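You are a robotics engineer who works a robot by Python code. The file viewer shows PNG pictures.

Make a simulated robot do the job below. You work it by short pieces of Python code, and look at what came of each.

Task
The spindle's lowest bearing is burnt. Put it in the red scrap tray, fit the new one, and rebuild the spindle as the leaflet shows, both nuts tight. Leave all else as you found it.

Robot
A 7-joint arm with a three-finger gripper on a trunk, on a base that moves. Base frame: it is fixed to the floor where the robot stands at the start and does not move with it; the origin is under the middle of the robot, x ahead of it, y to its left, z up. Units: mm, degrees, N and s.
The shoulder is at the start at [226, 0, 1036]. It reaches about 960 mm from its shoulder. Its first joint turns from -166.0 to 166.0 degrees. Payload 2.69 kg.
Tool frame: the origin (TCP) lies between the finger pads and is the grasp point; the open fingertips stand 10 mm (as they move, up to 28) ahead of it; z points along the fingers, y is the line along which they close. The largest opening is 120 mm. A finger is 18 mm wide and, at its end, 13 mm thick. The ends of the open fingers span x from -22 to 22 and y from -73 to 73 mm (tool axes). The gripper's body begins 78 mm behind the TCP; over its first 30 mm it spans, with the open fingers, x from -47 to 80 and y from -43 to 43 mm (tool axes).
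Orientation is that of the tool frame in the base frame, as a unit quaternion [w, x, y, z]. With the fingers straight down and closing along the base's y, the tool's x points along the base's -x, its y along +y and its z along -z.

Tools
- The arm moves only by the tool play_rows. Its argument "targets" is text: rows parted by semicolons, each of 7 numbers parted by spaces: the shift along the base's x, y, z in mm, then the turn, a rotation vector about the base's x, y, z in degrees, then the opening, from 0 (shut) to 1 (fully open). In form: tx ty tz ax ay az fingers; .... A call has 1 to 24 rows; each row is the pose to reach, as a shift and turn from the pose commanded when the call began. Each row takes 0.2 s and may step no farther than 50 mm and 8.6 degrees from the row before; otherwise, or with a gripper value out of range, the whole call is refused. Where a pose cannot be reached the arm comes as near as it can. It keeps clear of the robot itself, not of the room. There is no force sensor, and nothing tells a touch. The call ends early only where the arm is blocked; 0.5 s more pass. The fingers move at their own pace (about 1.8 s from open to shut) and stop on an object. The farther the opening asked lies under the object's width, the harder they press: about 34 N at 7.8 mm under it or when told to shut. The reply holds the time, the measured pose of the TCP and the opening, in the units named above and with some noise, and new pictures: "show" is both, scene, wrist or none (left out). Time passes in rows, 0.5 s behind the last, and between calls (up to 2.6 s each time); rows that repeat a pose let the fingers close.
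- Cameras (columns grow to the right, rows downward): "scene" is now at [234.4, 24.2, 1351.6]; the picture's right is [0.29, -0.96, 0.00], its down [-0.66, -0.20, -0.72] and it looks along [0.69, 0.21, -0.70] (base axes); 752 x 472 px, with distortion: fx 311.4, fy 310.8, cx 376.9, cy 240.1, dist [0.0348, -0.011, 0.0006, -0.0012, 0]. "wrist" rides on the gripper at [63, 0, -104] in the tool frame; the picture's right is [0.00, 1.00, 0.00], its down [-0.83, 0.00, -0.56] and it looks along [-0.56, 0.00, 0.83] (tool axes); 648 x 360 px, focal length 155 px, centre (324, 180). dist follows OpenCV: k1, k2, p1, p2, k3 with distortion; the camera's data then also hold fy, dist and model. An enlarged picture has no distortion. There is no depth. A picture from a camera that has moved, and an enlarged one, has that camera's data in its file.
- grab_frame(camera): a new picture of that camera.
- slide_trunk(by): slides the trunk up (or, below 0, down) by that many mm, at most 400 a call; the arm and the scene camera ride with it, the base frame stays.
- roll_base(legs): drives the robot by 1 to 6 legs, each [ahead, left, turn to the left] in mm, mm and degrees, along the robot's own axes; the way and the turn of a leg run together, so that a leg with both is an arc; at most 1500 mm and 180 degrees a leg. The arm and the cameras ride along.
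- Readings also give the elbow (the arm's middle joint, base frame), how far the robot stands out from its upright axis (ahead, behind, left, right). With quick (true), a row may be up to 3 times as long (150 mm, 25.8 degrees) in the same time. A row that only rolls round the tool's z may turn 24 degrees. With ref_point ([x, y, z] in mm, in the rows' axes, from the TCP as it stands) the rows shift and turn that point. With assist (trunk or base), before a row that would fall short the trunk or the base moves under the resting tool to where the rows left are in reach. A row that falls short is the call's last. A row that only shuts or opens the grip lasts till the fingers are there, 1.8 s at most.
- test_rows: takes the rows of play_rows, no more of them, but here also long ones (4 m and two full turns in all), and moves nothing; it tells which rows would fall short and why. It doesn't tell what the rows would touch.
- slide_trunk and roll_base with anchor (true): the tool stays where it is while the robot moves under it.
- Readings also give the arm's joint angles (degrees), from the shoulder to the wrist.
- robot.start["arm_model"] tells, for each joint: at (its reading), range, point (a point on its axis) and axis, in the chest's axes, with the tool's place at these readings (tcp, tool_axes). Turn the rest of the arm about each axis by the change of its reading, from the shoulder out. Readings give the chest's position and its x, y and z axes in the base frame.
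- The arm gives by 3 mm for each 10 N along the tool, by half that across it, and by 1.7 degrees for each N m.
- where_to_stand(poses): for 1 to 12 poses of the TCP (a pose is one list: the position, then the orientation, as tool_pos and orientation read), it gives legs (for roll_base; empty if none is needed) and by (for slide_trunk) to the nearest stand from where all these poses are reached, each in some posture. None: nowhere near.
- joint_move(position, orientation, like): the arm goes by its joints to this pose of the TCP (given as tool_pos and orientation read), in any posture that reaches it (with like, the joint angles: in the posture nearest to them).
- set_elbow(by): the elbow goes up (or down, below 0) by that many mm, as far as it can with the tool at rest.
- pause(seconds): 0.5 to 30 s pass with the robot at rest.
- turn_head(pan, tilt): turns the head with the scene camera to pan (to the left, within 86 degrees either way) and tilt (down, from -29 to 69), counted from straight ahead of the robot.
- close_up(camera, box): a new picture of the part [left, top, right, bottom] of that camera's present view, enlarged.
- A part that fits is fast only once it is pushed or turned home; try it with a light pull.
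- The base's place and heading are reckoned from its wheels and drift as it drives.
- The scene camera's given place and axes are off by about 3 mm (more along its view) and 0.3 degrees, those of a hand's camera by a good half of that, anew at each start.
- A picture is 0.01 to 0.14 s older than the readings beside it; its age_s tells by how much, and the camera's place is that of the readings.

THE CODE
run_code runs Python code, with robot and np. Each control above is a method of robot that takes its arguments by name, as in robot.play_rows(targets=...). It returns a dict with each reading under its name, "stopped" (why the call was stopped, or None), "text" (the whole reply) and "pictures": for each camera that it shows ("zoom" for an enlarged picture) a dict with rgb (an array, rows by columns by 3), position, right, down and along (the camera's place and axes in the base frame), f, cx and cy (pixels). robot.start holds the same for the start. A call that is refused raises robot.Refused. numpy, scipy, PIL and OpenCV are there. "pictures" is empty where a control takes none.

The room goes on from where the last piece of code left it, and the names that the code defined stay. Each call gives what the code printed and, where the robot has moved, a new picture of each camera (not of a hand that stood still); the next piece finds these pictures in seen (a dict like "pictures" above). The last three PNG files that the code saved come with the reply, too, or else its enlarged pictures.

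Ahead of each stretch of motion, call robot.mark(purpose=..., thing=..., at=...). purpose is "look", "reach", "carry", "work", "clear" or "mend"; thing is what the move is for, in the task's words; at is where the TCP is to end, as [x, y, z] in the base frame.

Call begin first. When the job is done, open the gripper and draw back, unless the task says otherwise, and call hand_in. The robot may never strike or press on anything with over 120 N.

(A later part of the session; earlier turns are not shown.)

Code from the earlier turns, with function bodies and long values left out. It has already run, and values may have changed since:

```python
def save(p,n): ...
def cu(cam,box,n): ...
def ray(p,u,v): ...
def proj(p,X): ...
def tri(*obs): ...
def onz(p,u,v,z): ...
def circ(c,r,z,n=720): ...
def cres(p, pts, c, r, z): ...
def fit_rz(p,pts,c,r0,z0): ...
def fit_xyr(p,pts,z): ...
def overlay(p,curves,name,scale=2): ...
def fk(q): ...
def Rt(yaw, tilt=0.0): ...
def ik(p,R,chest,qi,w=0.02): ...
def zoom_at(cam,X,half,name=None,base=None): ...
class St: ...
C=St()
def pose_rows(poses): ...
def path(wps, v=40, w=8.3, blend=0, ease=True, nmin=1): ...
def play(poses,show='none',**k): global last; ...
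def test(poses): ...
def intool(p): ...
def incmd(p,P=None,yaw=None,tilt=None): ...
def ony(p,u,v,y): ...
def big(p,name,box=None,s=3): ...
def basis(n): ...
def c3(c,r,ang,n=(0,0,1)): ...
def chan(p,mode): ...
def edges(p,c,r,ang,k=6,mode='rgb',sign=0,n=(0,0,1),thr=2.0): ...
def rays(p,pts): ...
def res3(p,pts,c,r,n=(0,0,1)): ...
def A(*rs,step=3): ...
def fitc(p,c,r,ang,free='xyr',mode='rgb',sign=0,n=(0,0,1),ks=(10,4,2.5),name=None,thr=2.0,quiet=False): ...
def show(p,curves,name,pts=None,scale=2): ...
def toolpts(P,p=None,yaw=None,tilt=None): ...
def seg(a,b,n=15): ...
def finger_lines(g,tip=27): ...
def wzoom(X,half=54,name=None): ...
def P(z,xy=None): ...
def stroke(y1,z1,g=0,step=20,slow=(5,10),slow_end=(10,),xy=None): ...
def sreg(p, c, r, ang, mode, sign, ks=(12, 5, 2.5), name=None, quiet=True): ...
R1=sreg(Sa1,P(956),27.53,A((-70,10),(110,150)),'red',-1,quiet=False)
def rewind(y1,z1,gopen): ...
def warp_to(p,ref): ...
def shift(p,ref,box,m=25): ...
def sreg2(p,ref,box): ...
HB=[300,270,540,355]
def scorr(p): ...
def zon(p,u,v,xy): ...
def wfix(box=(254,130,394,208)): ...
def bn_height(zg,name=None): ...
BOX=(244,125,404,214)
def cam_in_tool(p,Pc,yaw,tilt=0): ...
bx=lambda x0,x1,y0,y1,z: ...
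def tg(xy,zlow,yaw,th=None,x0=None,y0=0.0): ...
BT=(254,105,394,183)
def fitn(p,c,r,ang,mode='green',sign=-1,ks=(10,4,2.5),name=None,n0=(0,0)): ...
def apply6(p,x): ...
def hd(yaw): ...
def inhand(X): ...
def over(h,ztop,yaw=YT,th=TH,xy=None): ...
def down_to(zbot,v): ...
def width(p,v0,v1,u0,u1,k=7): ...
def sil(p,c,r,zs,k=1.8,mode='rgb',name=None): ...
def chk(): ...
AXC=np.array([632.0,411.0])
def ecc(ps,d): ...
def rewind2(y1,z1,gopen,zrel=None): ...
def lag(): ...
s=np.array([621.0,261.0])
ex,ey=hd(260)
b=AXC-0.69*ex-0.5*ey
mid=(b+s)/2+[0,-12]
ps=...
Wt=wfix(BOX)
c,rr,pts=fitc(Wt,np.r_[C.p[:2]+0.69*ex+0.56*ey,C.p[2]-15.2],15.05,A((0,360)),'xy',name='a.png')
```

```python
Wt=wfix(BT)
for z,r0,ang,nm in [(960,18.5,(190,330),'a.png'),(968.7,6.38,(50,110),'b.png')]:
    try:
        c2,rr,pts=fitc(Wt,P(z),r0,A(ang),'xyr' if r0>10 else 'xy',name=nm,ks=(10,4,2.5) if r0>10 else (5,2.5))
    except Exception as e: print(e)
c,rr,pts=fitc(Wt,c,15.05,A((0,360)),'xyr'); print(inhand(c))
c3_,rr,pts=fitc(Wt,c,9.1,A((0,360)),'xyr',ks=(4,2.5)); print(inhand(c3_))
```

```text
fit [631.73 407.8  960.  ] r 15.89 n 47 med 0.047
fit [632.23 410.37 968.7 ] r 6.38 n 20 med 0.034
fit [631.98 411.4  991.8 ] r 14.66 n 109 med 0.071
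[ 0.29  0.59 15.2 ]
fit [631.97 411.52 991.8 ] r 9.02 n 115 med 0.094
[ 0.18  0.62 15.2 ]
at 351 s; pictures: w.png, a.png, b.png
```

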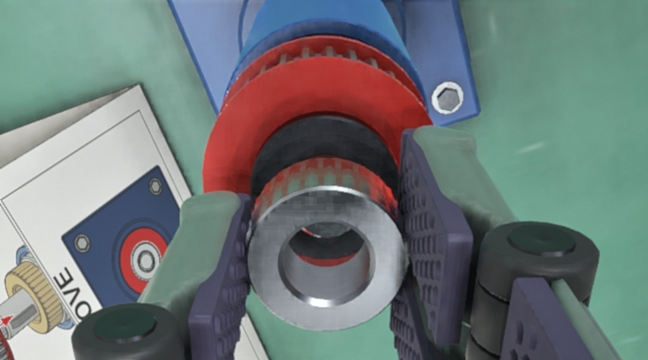

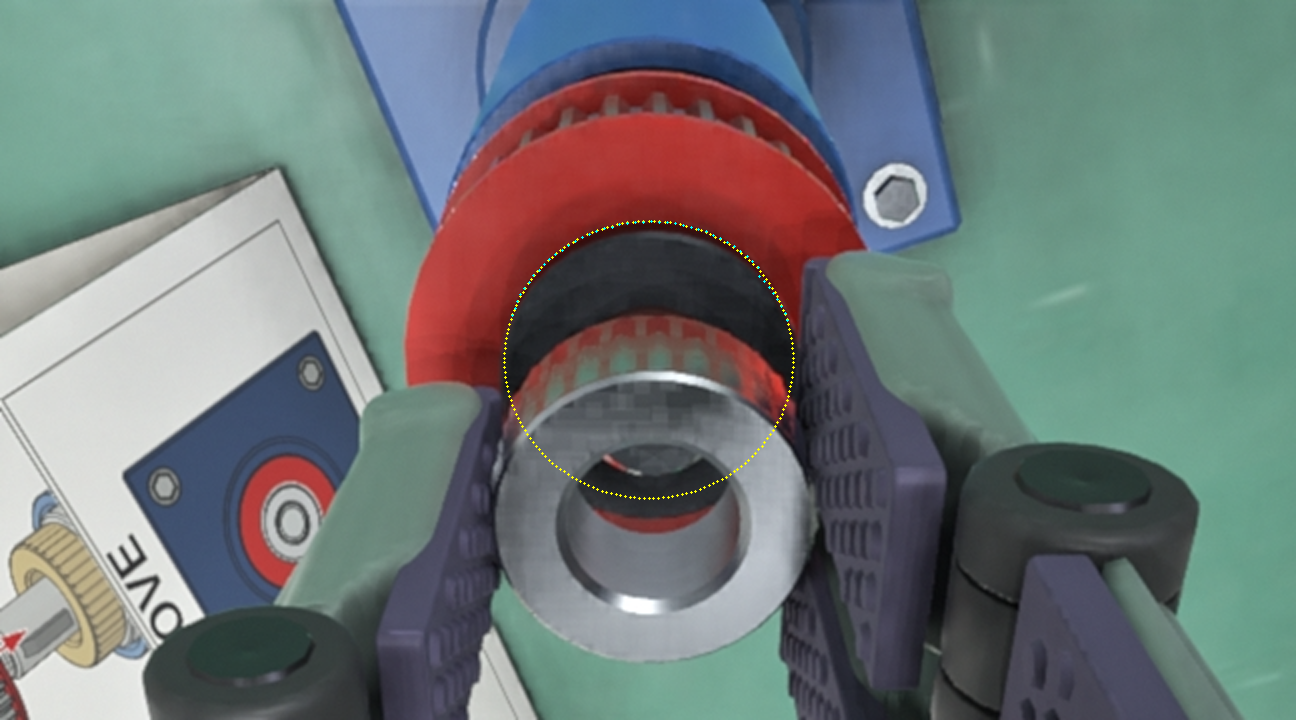

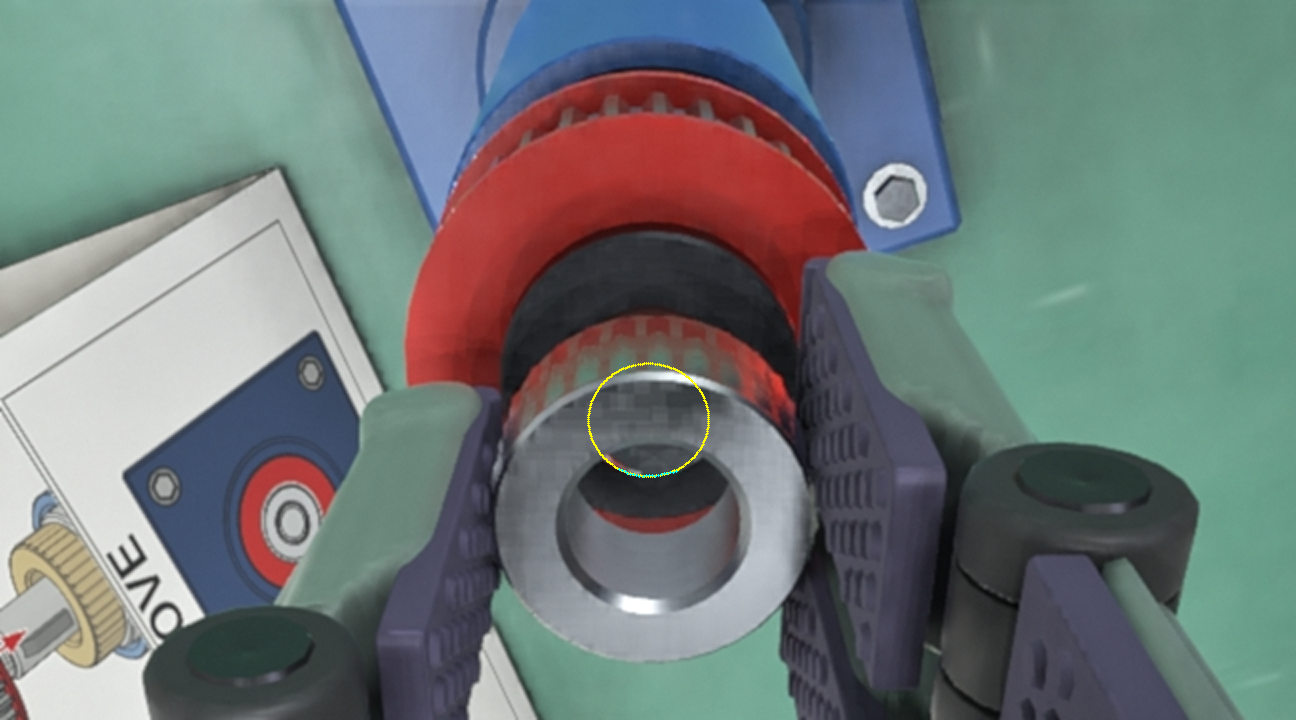

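```python
b=np.array([632.55,411.1])
r=play([(P(1003,b),260,0,0),(P(999,b),260,0,0),(P(995.8,b),260,0,0)])
Wt=wfix(BT)
c,rr,pts=fitc(Wt,np.r_[C.p[:2]+0.5*ex+0.56*ey,C.p[2]-15.2],15.05,A((0,360)),'xy',name='a.png'); print(inhand(c))
Z=zoom_at('scene',[635,405,975],52,'z.png')
try:
    D=sreg2(Z,R1,HB); fitc(D,P(982.5),15.3,A((-10,70)),'z',ks=(6,3),name='b.png')
except Exception as e: print(e)
```

```text
t 351.9 cmd [632.55 411.1  995.8 ] 260 0 dpos [0.15 0.   2.7 ] drot [0.09 0.07 0.02] gap 30.2 q [-5.5, 105.5, -74.2, 94.0, -72.8, 103.9, -156.2] chest z 1031.8
fit [632.07 410.46 980.6 ] r 15.05 n 113 med 0.142
[ 0.71  0.36 15.2 ]
weak match 0.83 [ -8.86 -15.67]
fit [631.85 410.95 983.08] r 15.30 n 25 med 0.098
at 352 s; pictures: scene, wrist, a.png, z.png, b.png
```

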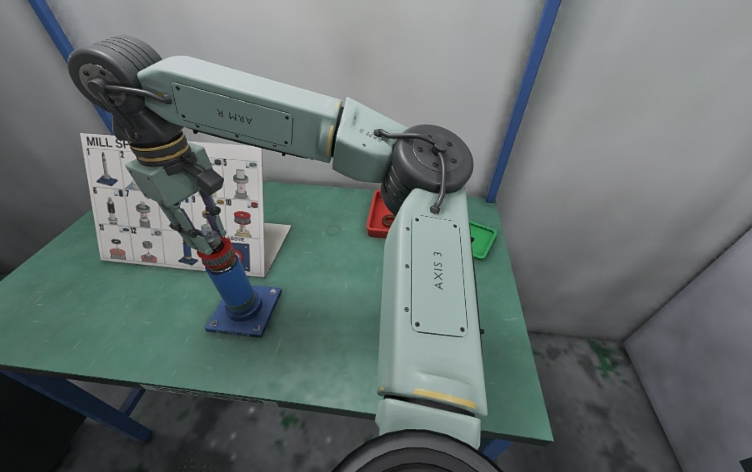

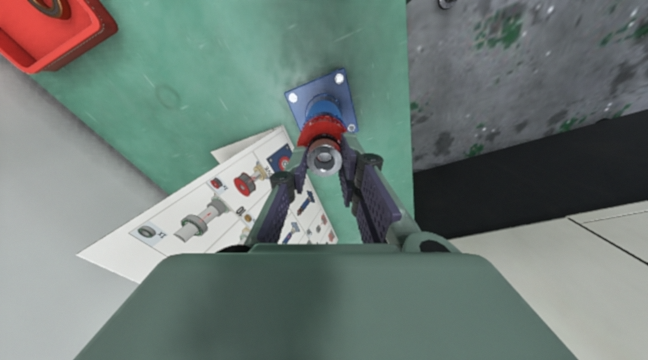

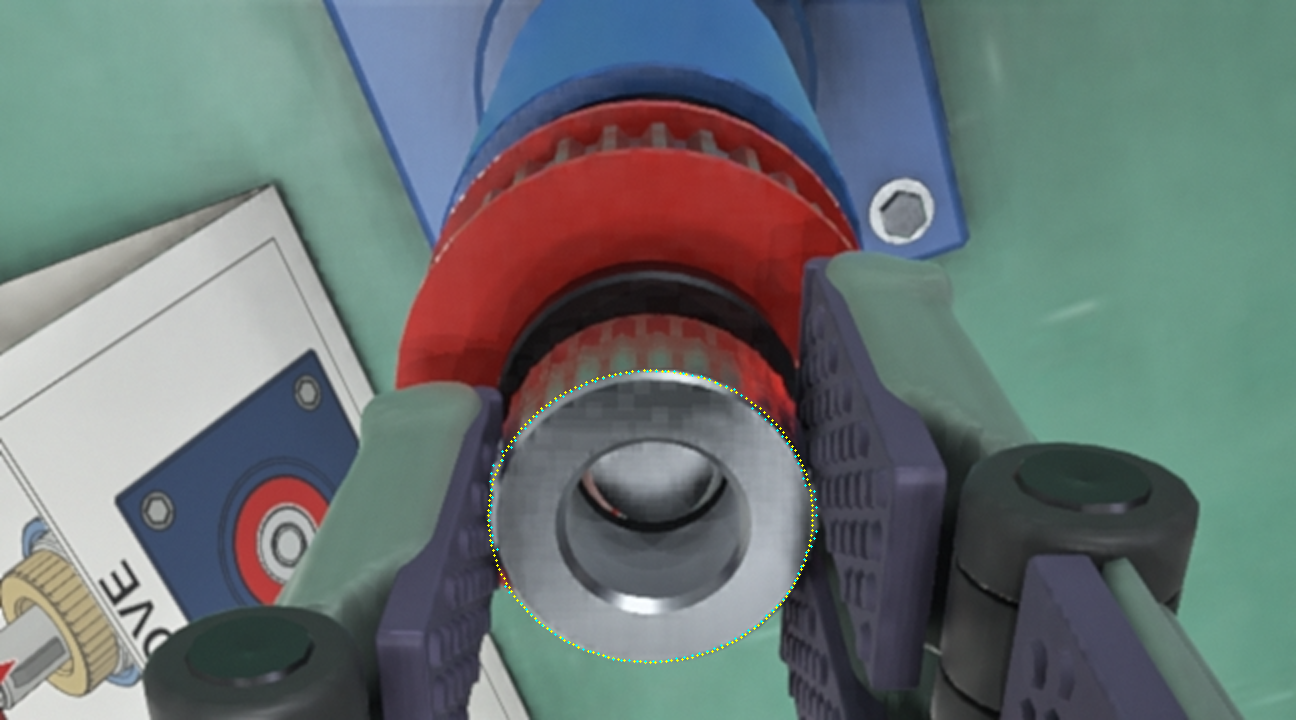

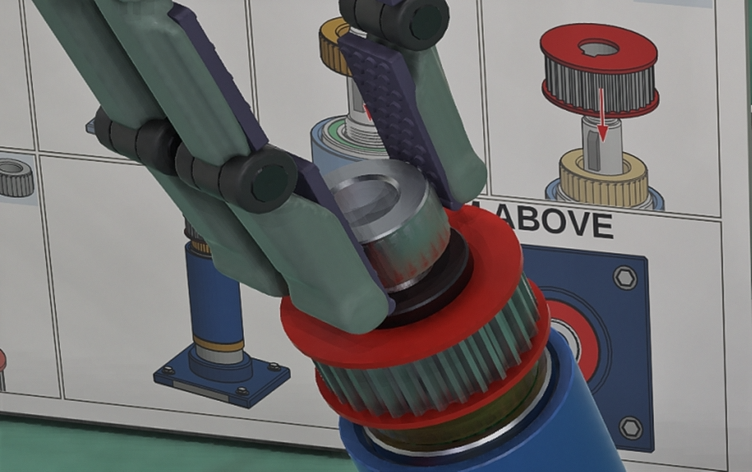

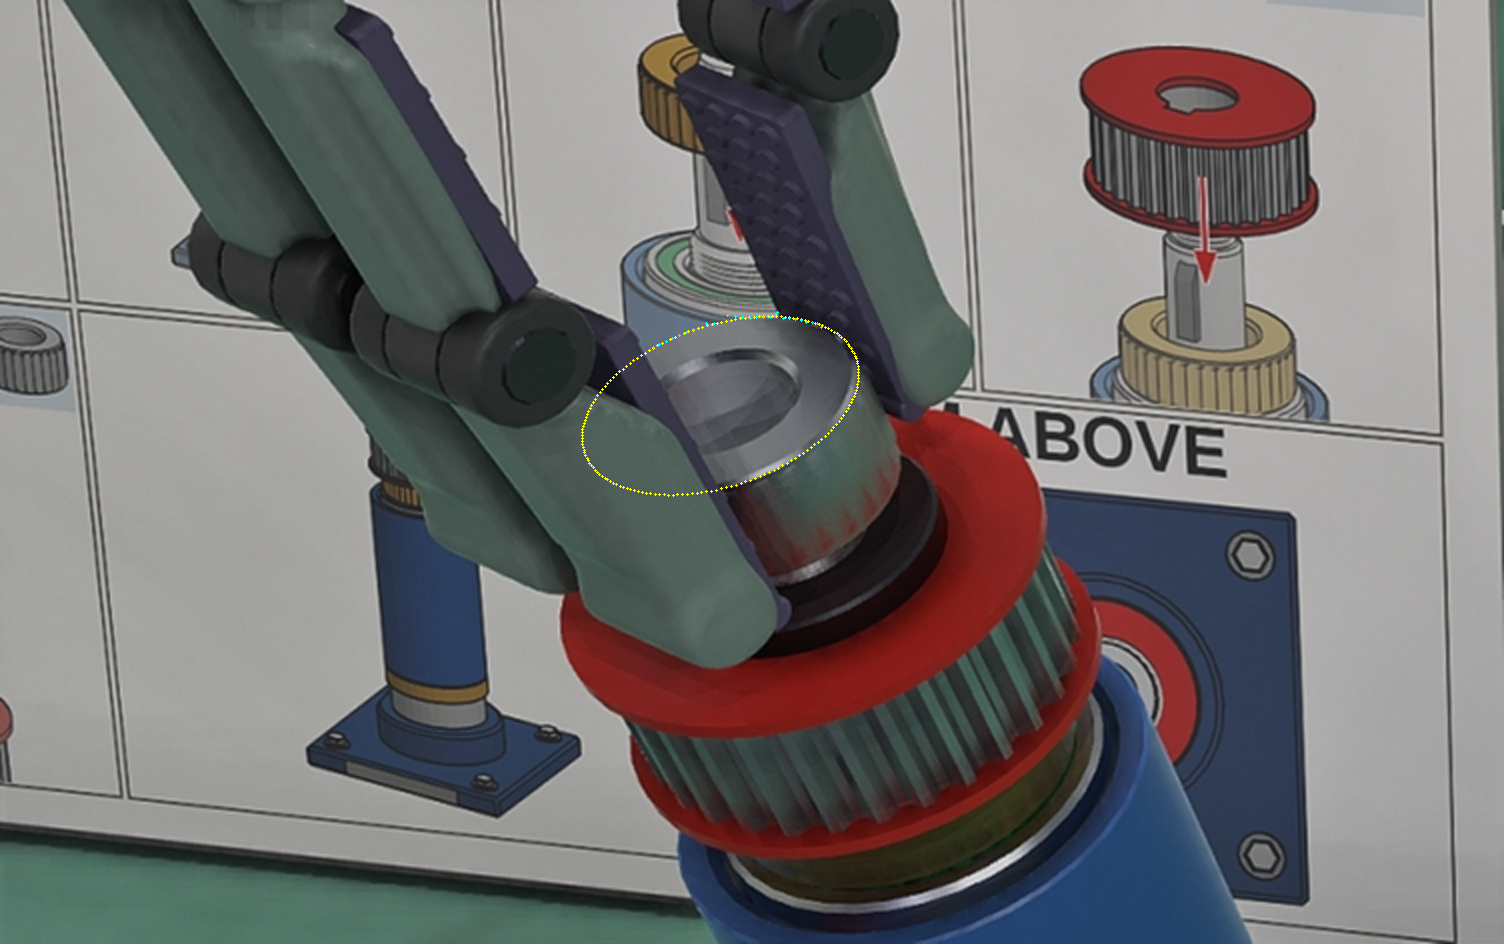

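```python
robot.mark(purpose='work',thing='top nut',at=[632.0,411.0,990.5])
def ecc2(ps,dx,dy): return [(np.r_[AXC-dx*hd(y)[0]-dy*hd(y)[1],p[2]],y,t,g) for p,y,t,g in ps]
r=play(ecc2(stroke(-65,994.3,slow=(10,)),0.5,0.45)); print('lag',lag())
def nuth(z0,name='b.png'):
    Z=zoom_at('scene',[635,405,975],52)
    D=sreg2(Z,R1,HB); return fitc(D,P(z0),15.3,A((-10,70)),'z',ks=(6,3),name=name)[0][2]
Wt=wfix(BT)
ex,ey=hd(C.yaw)
c,rr,pts=fitc(Wt,np.r_[C.p[:2]+0.5*ex+0.5*ey,C.p[2]-15.2],15.05,A((0,360)),'xy',name='a.png'); print(inhand(c))
print(nuth(981.7))
```

```text
t 355.9 cmd [632.2  411.64 994.3 ] -65.0 0 dpos [1.9  0.16 3.2 ] drot [-0.32 -0.07  0.16] gap 30.2 q [-3.9, 114.4, -82.3, 93.8, -65.0, 95.7, 165.4] chest z 1032.0
lag 0.1630996656221226
fit [632.01 410.77 979.1 ] r 15.05 n 112 med 0.067
[ 0.71  0.54 15.2 ]
weak match 0.83 [ -8.83 -15.24]
fit [631.85 410.95 981.54] r 15.30 n 11 med 0.410
981.5380739621907
at 356 s; pictures: scene, wrist, w.png, a.png, b.png
```

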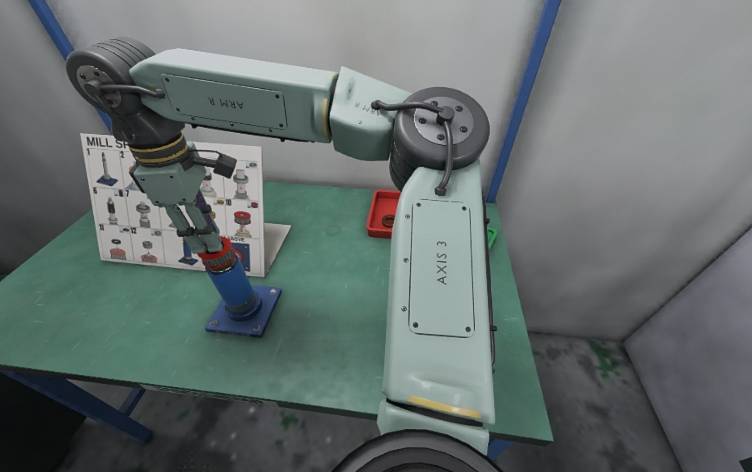

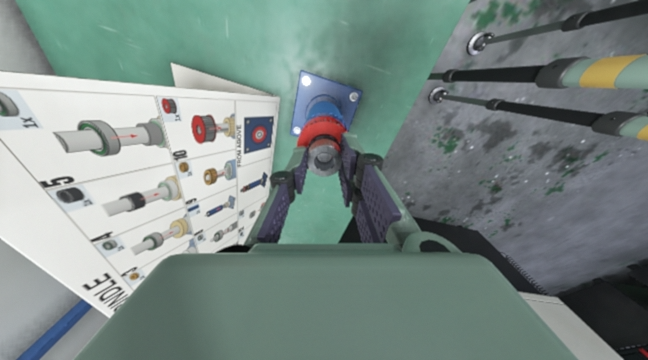

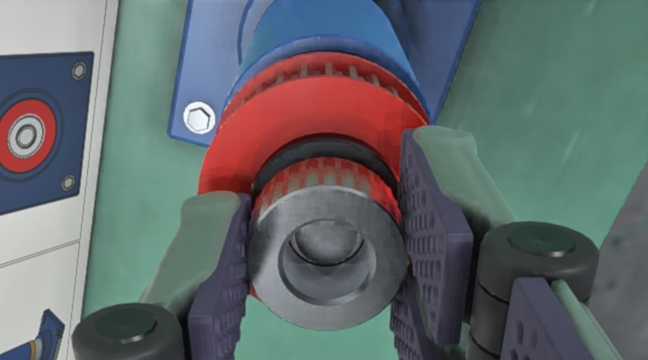

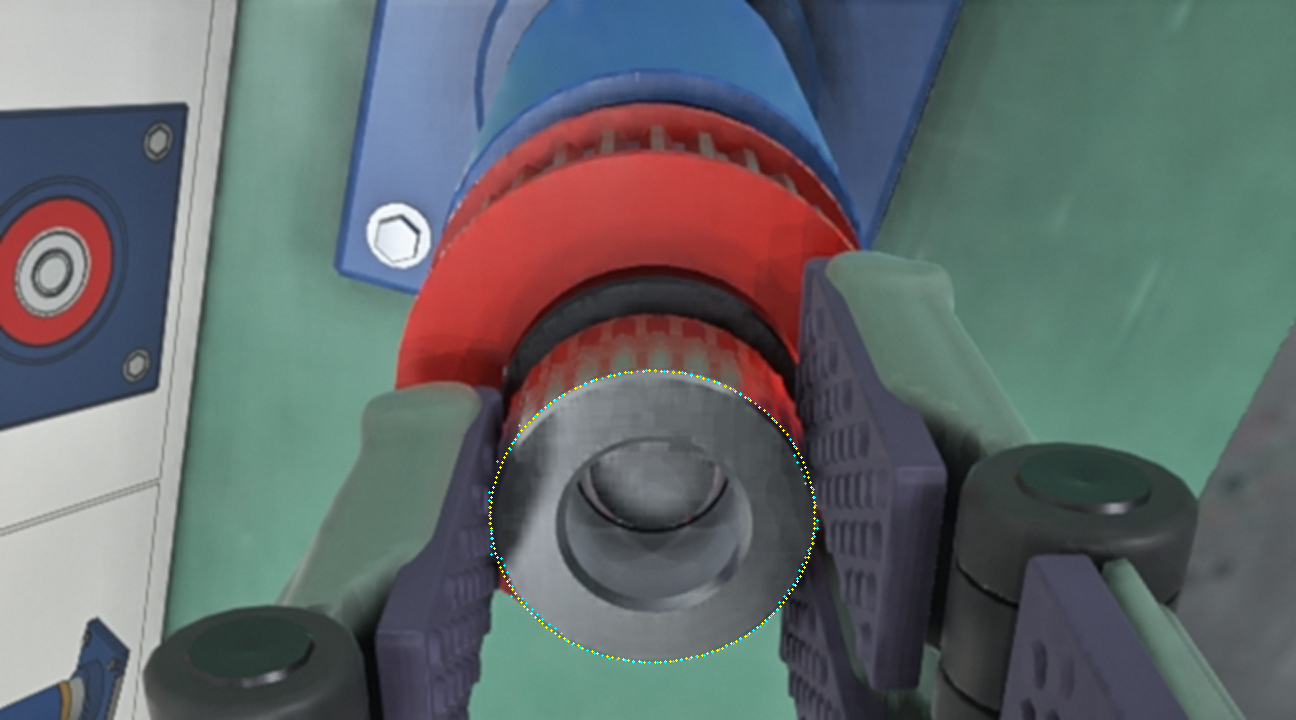

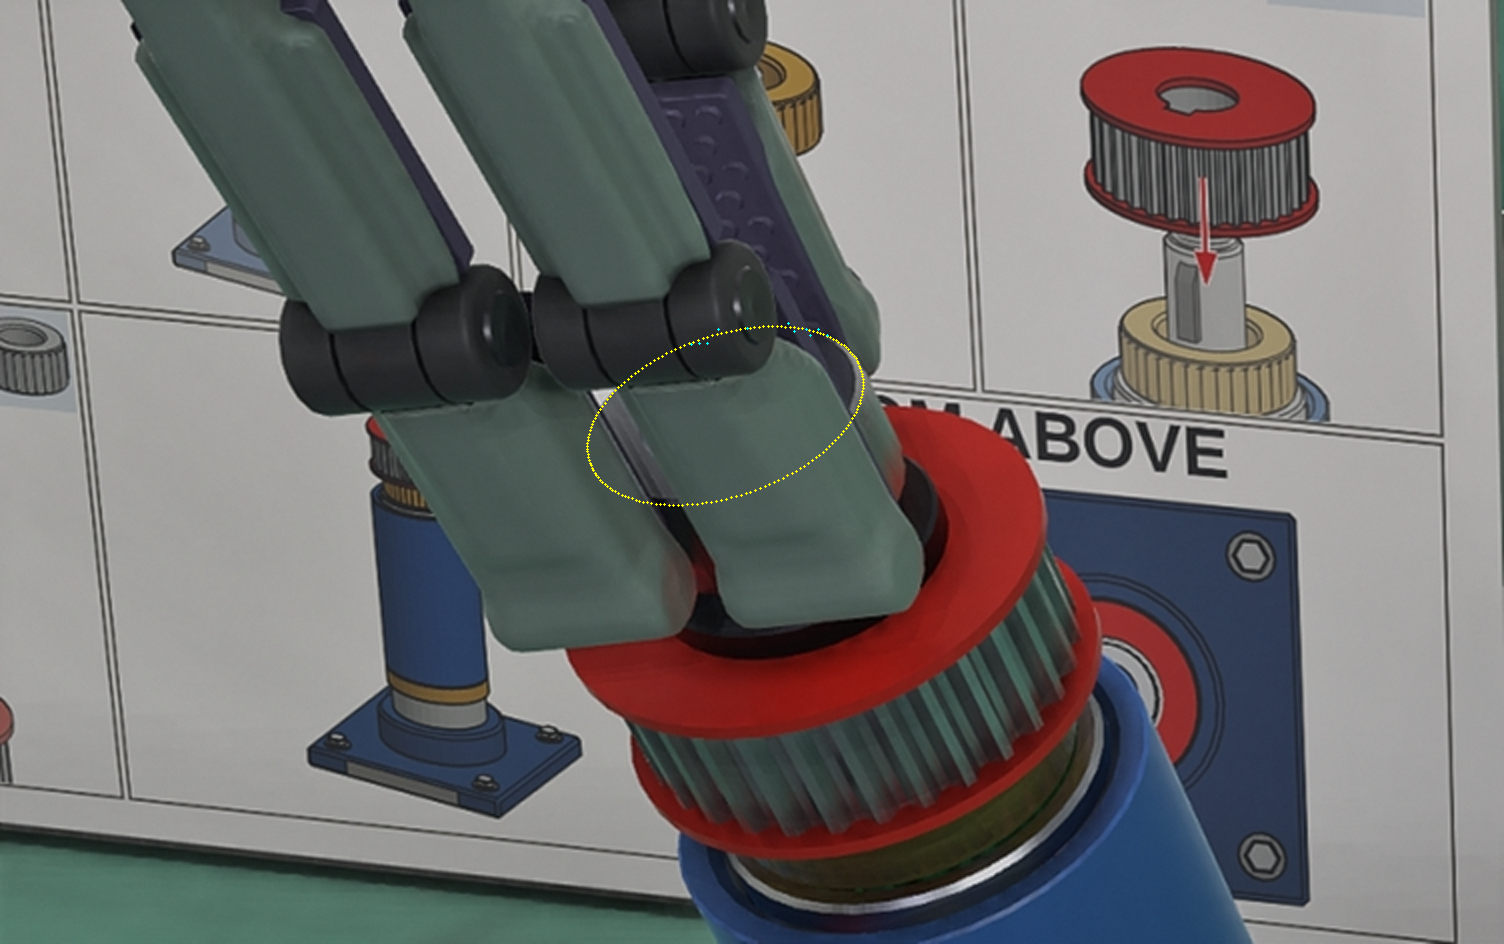

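```python
ECC=0.45
r=play(rewind2(260,996.2,41,zrel=996.6)); print('lag',lag())
Wt=wfix(BT)
ex,ey=hd(C.yaw)
c,rr,pts=fitc(Wt,np.r_[C.p[:2]+0.5*ey,981.3],15.05,A((0,360)),'xy',name='a.png'); print(inhand(c))
print(nuth(981.9))
```

```text
t 361.0 cmd [632.44 410.92 996.2 ] 260 0 dpos [ 1.26  0.08 -1.4 ] drot [-0.06  0.25  0.02] gap 30.2 q [-5.8, 104.7, -73.7, 94.1, -73.5, 104.7, -155.9] chest z 1029.4
lag 0.021915404893785503
fit [631.94 411.24 981.3 ] r 15.05 n 116 med 0.222
[-0.23  0.56 14.9 ]
weak match 0.82 [ -9.86 -18.18]
fit [631.85 410.95 982.04] r 15.30 n 25 med 0.112
982.0406354370823
at 361 s; pictures: scene, wrist, w.png, a.png, b.png
```

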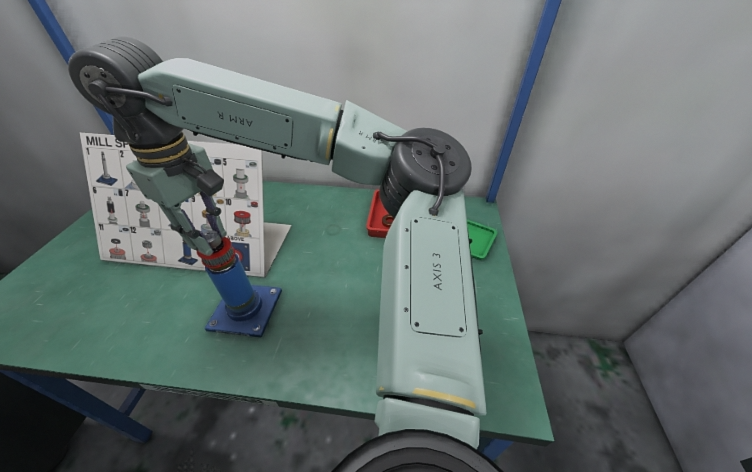

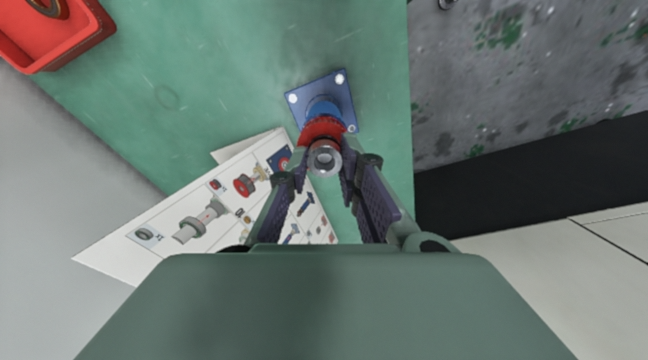

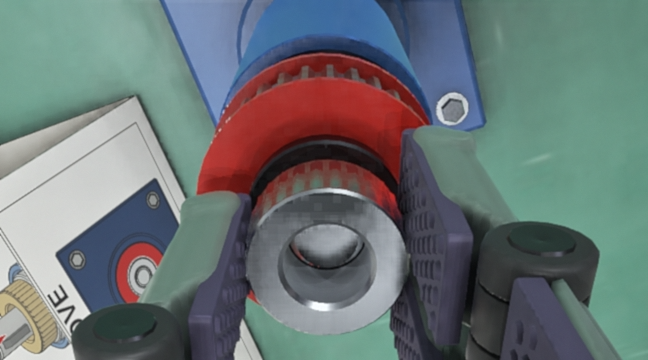

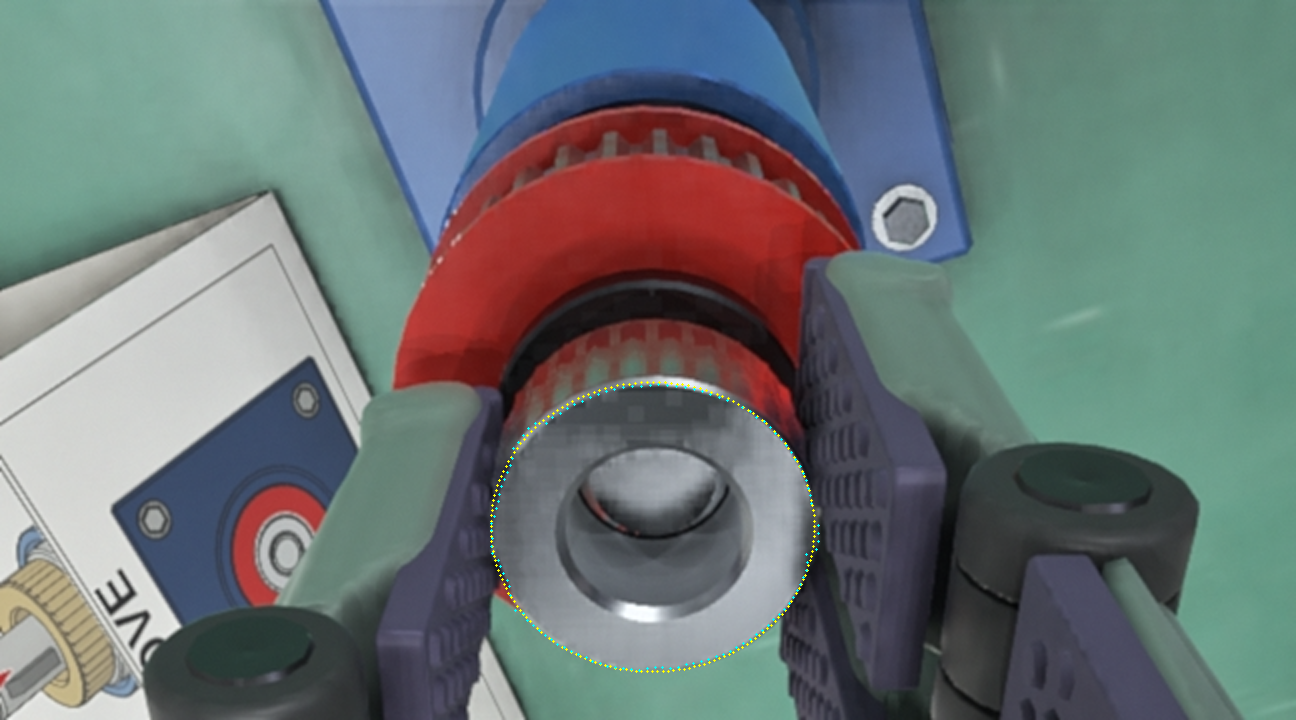

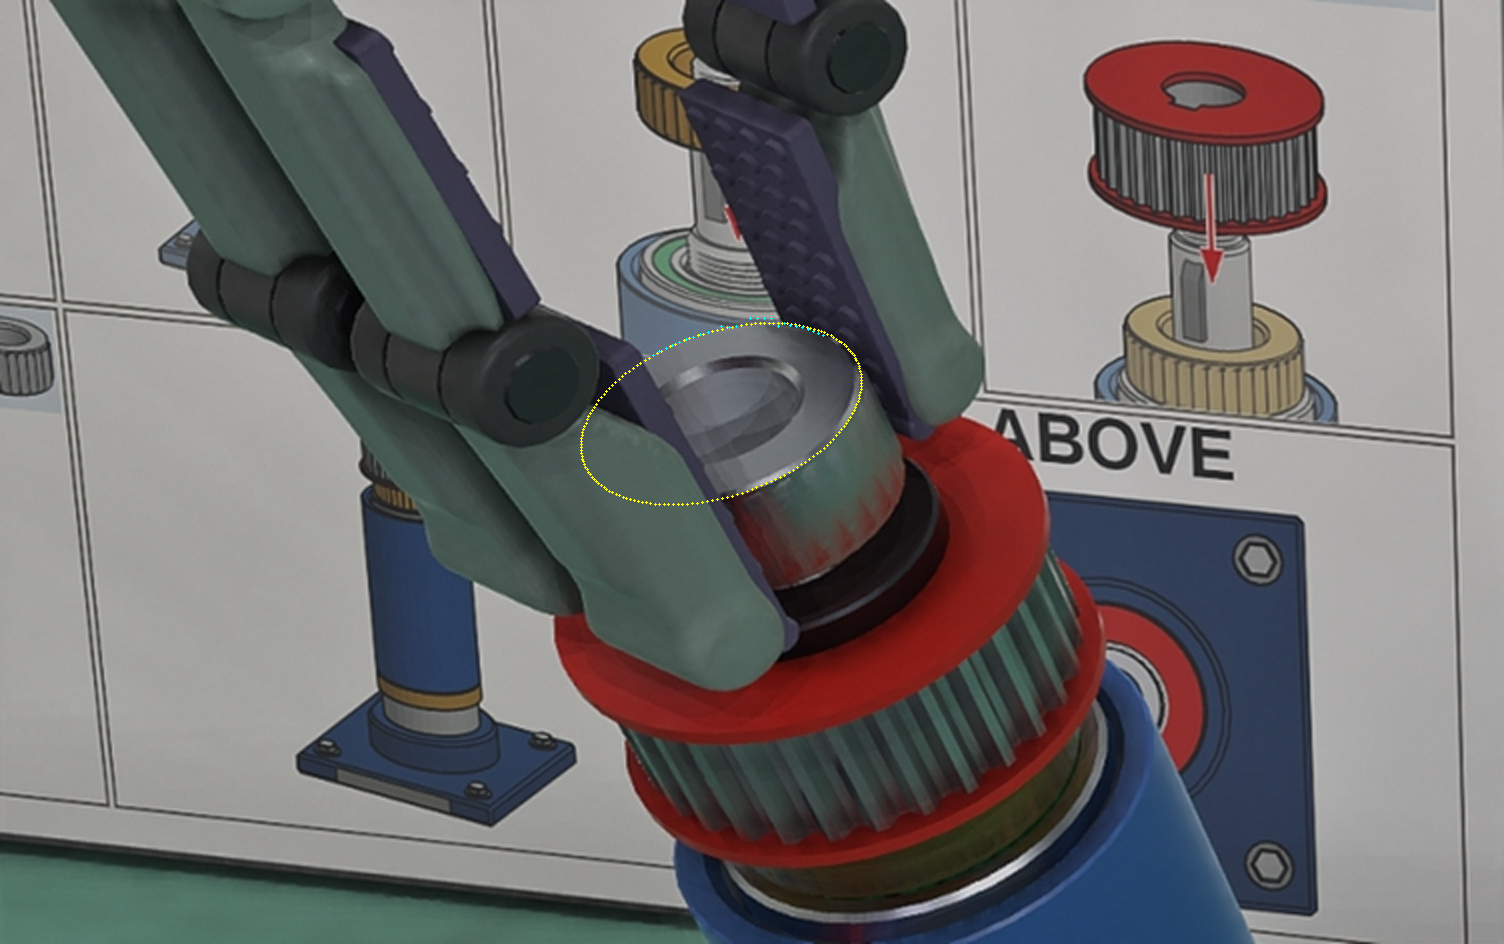

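```python
r=play(ecc(stroke(-65,994.5,slow=(10,)),ECC)); print('lag',lag())
r=play(rewind2(260,995.2,41)); print('lag',lag())
print(nuth(980.7))
```

```text
t 365.0 cmd [632.41 411.19 994.5 ] -65.0 0 dpos [2.39 0.11 0.  ] drot [-0.1   0.06  0.16] gap 30.2 q [-3.3, 116.2, -84.1, 94.3, -63.3, 93.4, 164.7] chest z 1030.6
lag 0.16310004632716243
t 369.7 cmd [632.44 410.92 995.2 ] 260 0 dpos [1.96 0.58 0.2 ] drot [-0.07  0.09 -0.14] gap 30.2 q [-5.7, 104.9, -73.7, 94.1, -73.4, 104.5, -155.8] chest z 1027.9
lag -0.13949097068428737
weak match 0.82 [-10.97 -20.  ]
fit [631.85 410.95 980.8 ] r 15.30 n 26 med 0.069
980.8043226630048
at 370 s; pictures: scene, wrist, b.png
```

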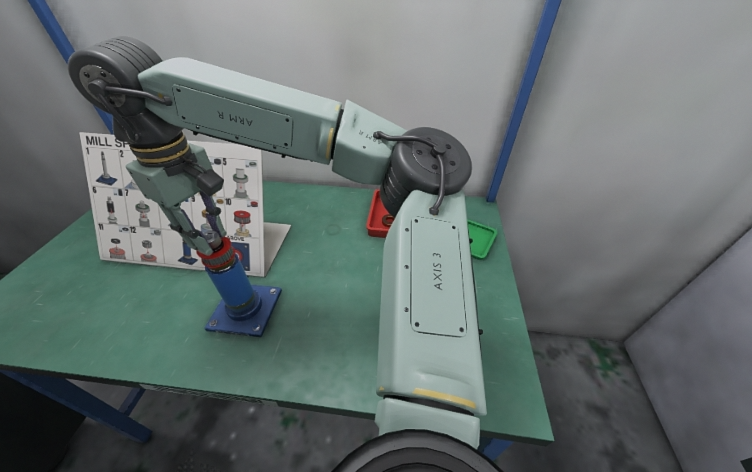

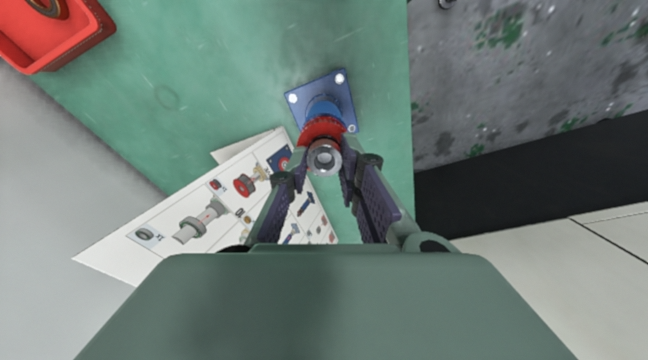

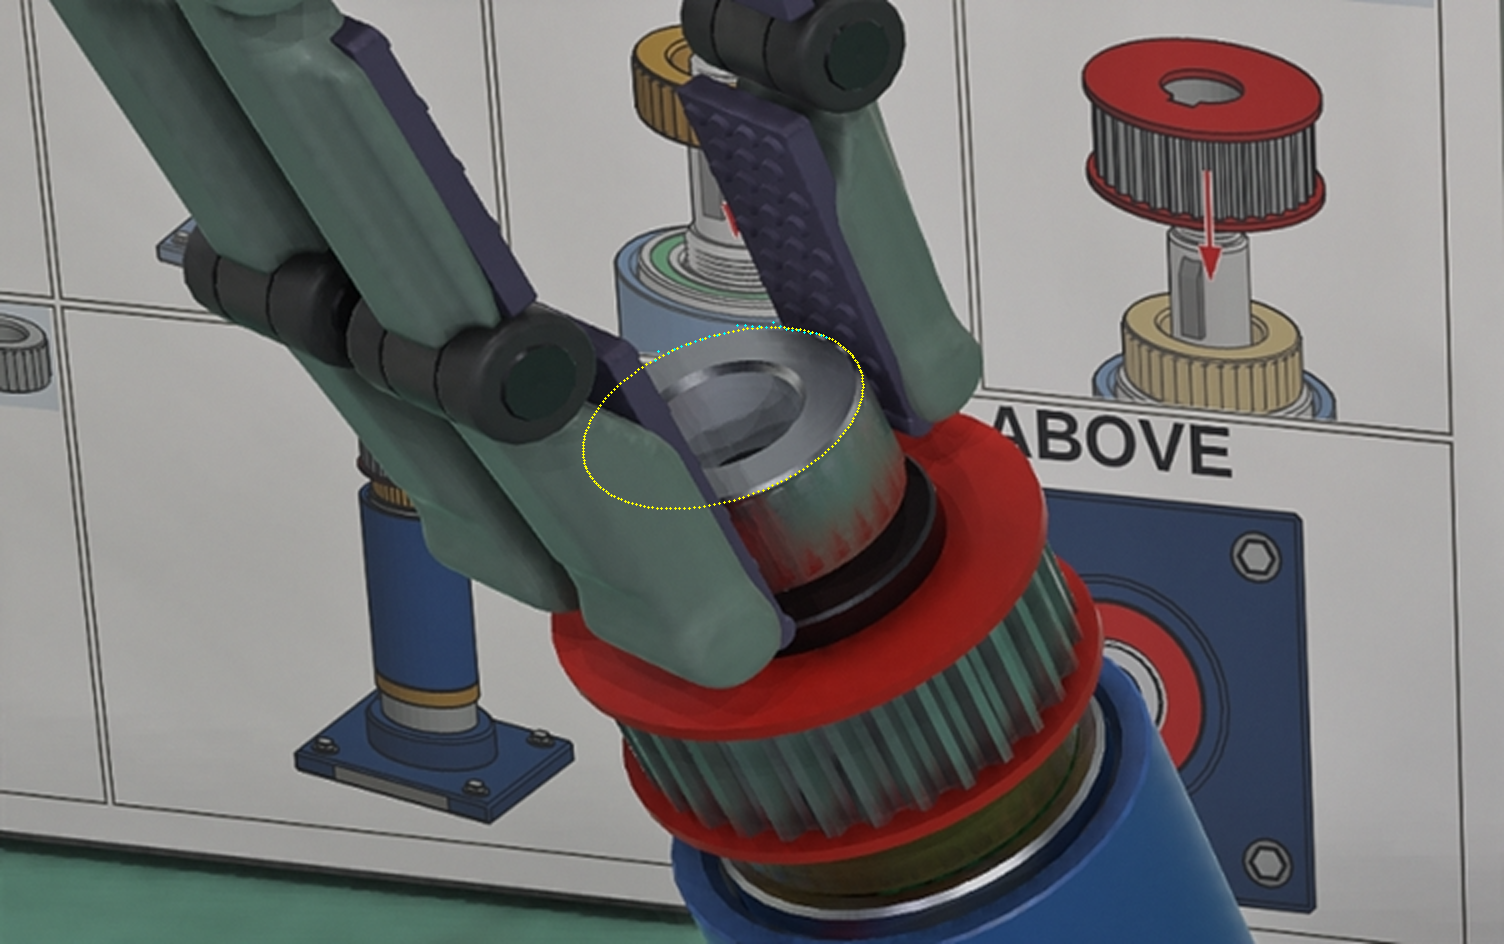

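```python
r=play(ecc(stroke(-65,993.6,slow=(10,)),ECC)); print('lag',lag())
r=play(rewind2(260,993.9,41)); print('lag',lag())
print(nuth(979.45,None))
r=play(ecc(stroke(-65,992.3,slow=(10,)),ECC)); print('lag',lag())
r=play(rewind2(260,992.5,41)); print('lag',lag())
print(nuth(978.1))
```

```text
t 373.8 cmd [632.41 411.19 993.6 ] -65.0 0 dpos [1.69 0.91 0.2 ] drot [-0.04  0.16 -0.35] gap 30.2 q [-3.3, 116.6, -84.5, 94.2, -62.9, 93.0, 164.9] chest z 1030.2
lag -0.3465547124729782
t 378.5 cmd [632.44 410.92 993.9 ] 260 0 dpos [ 1.66  0.98 -0.2 ] drot [0.09 0.07 0.18] gap 30.2 q [-5.9, 103.7, -72.9, 94.3, -74.4, 105.3, -155.7] chest z 1028.5
lag 0.1833615415418209
weak match 0.8 [-10.8  -19.82]
fit [631.85 410.95 979.37] r 15.30 n 26 med 0.070
979.3688858287136
t 382.5 cmd [632.41 411.19 992.3 ] -65.0 0 dpos [2.09 1.01 1.  ] drot [-0.1   0.06 -0.25] gap 30.2 q [-3.5, 114.8, -83.0, 94.4, -64.5, 94.5, 165.6] chest z 1029.9
lag -0.25007110569006413
t 387.0 cmd [632.44 410.92 992.5 ] 260 0 dpos [ 1.86 -0.12 -0.9 ] drot [ 0.22 -0.26 -0.14] gap 30.2 q [-5.5, 104.9, -74.0, 94.7, -73.6, 104.0, -155.5] chest z 1028.5
lag -0.13949059887882498
weak match 0.78 [-11.88 -20.54]
fit [631.85 410.95 977.99] r 15.30 n 26 med 0.040
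977.993696586222
at 387 s; pictures: scene, wrist, b.png
```

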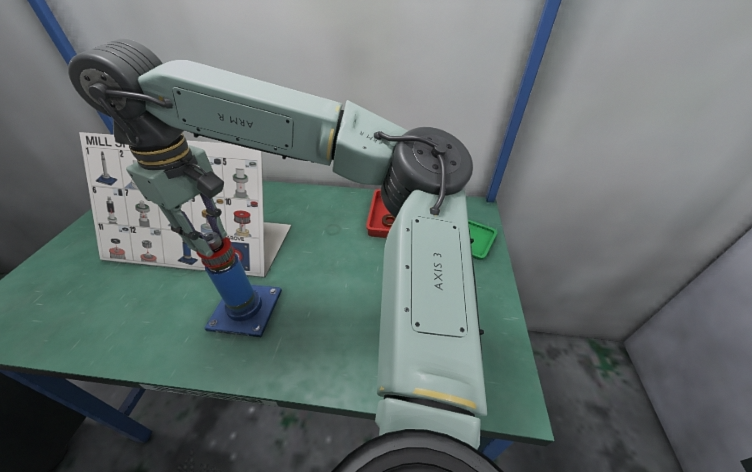

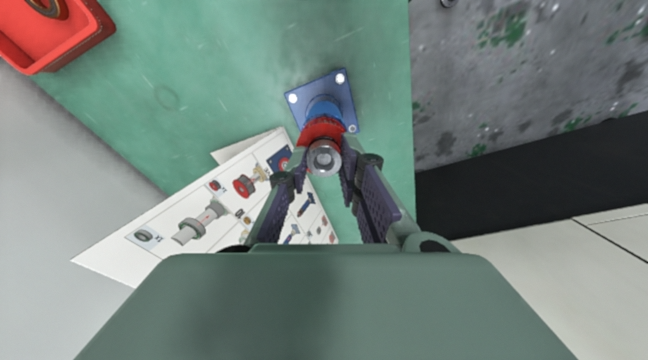

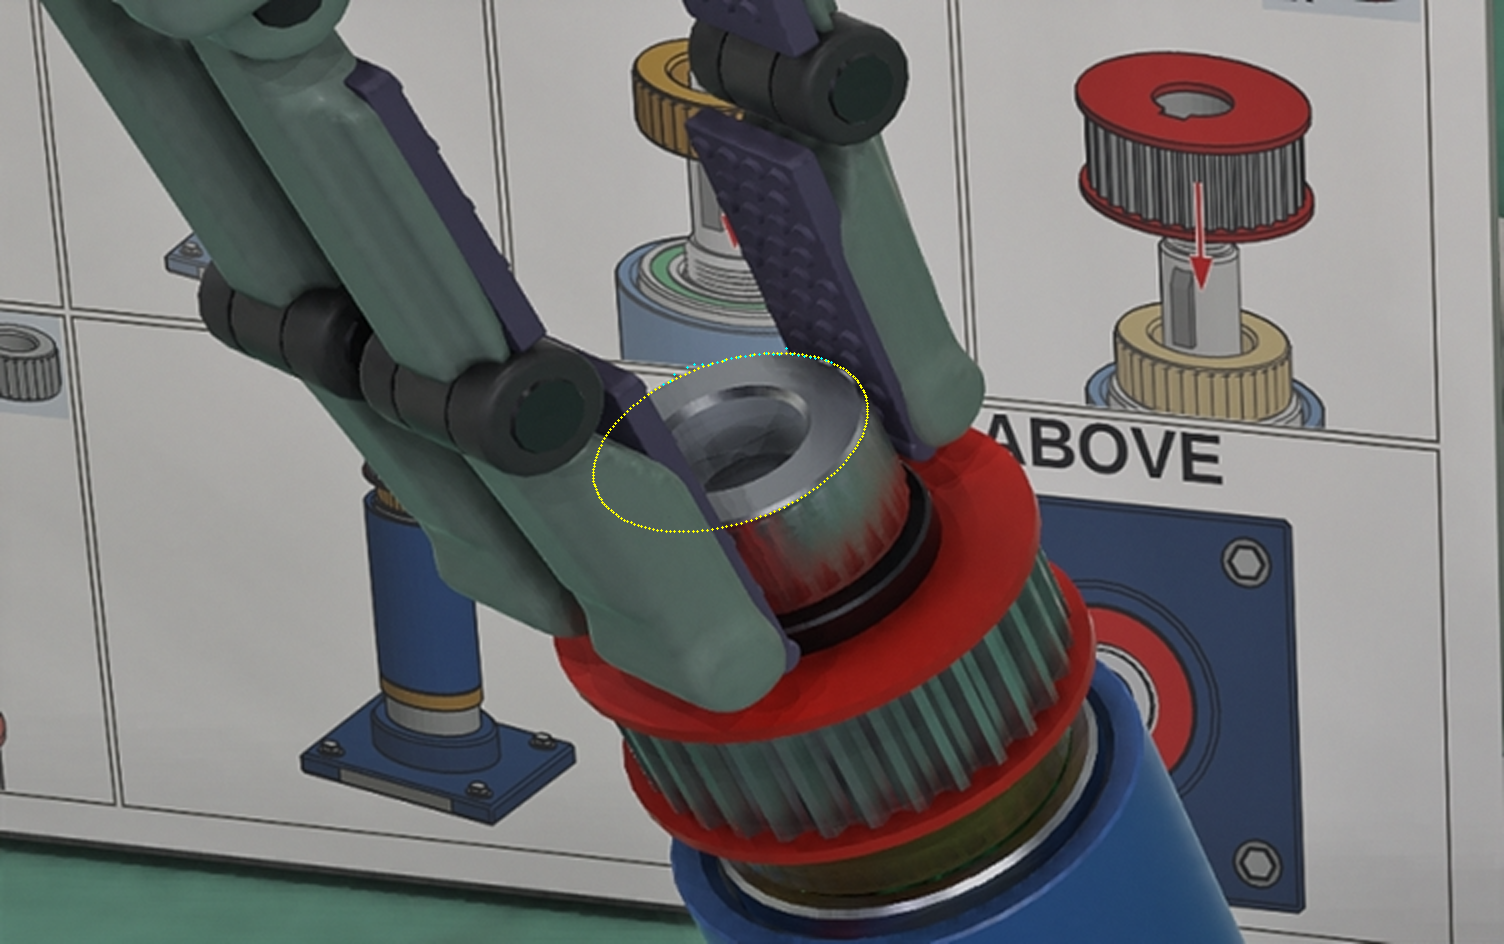

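```python
r=play(ecc(stroke(40,991.5,slow=(10,)),ECC)); print('lag',lag())
Wt=wfix(BT); save(Wt,'w1.png')
print(nuth(977.1))
```

```text
t 389.8 cmd [631.71 411.34 991.5 ] 40.0 0 dpos [0.89 0.96 0.7 ] drot [-0.22 -0.08  0.5 ] gap 30.2 q [-3.8, 113.8, -82.2, 94.5, -65.6, 95.4, 60.6] chest z 1029.4
lag 0.49500235658059377
weak match 0.8 [ -8.46 -16.94]
fit [631.85 410.95 977.2 ] r 15.30 n 21 med 0.086
977.1961711317508
at 390 s; pictures: scene, wrist, w.png, w1.png, b.png
```

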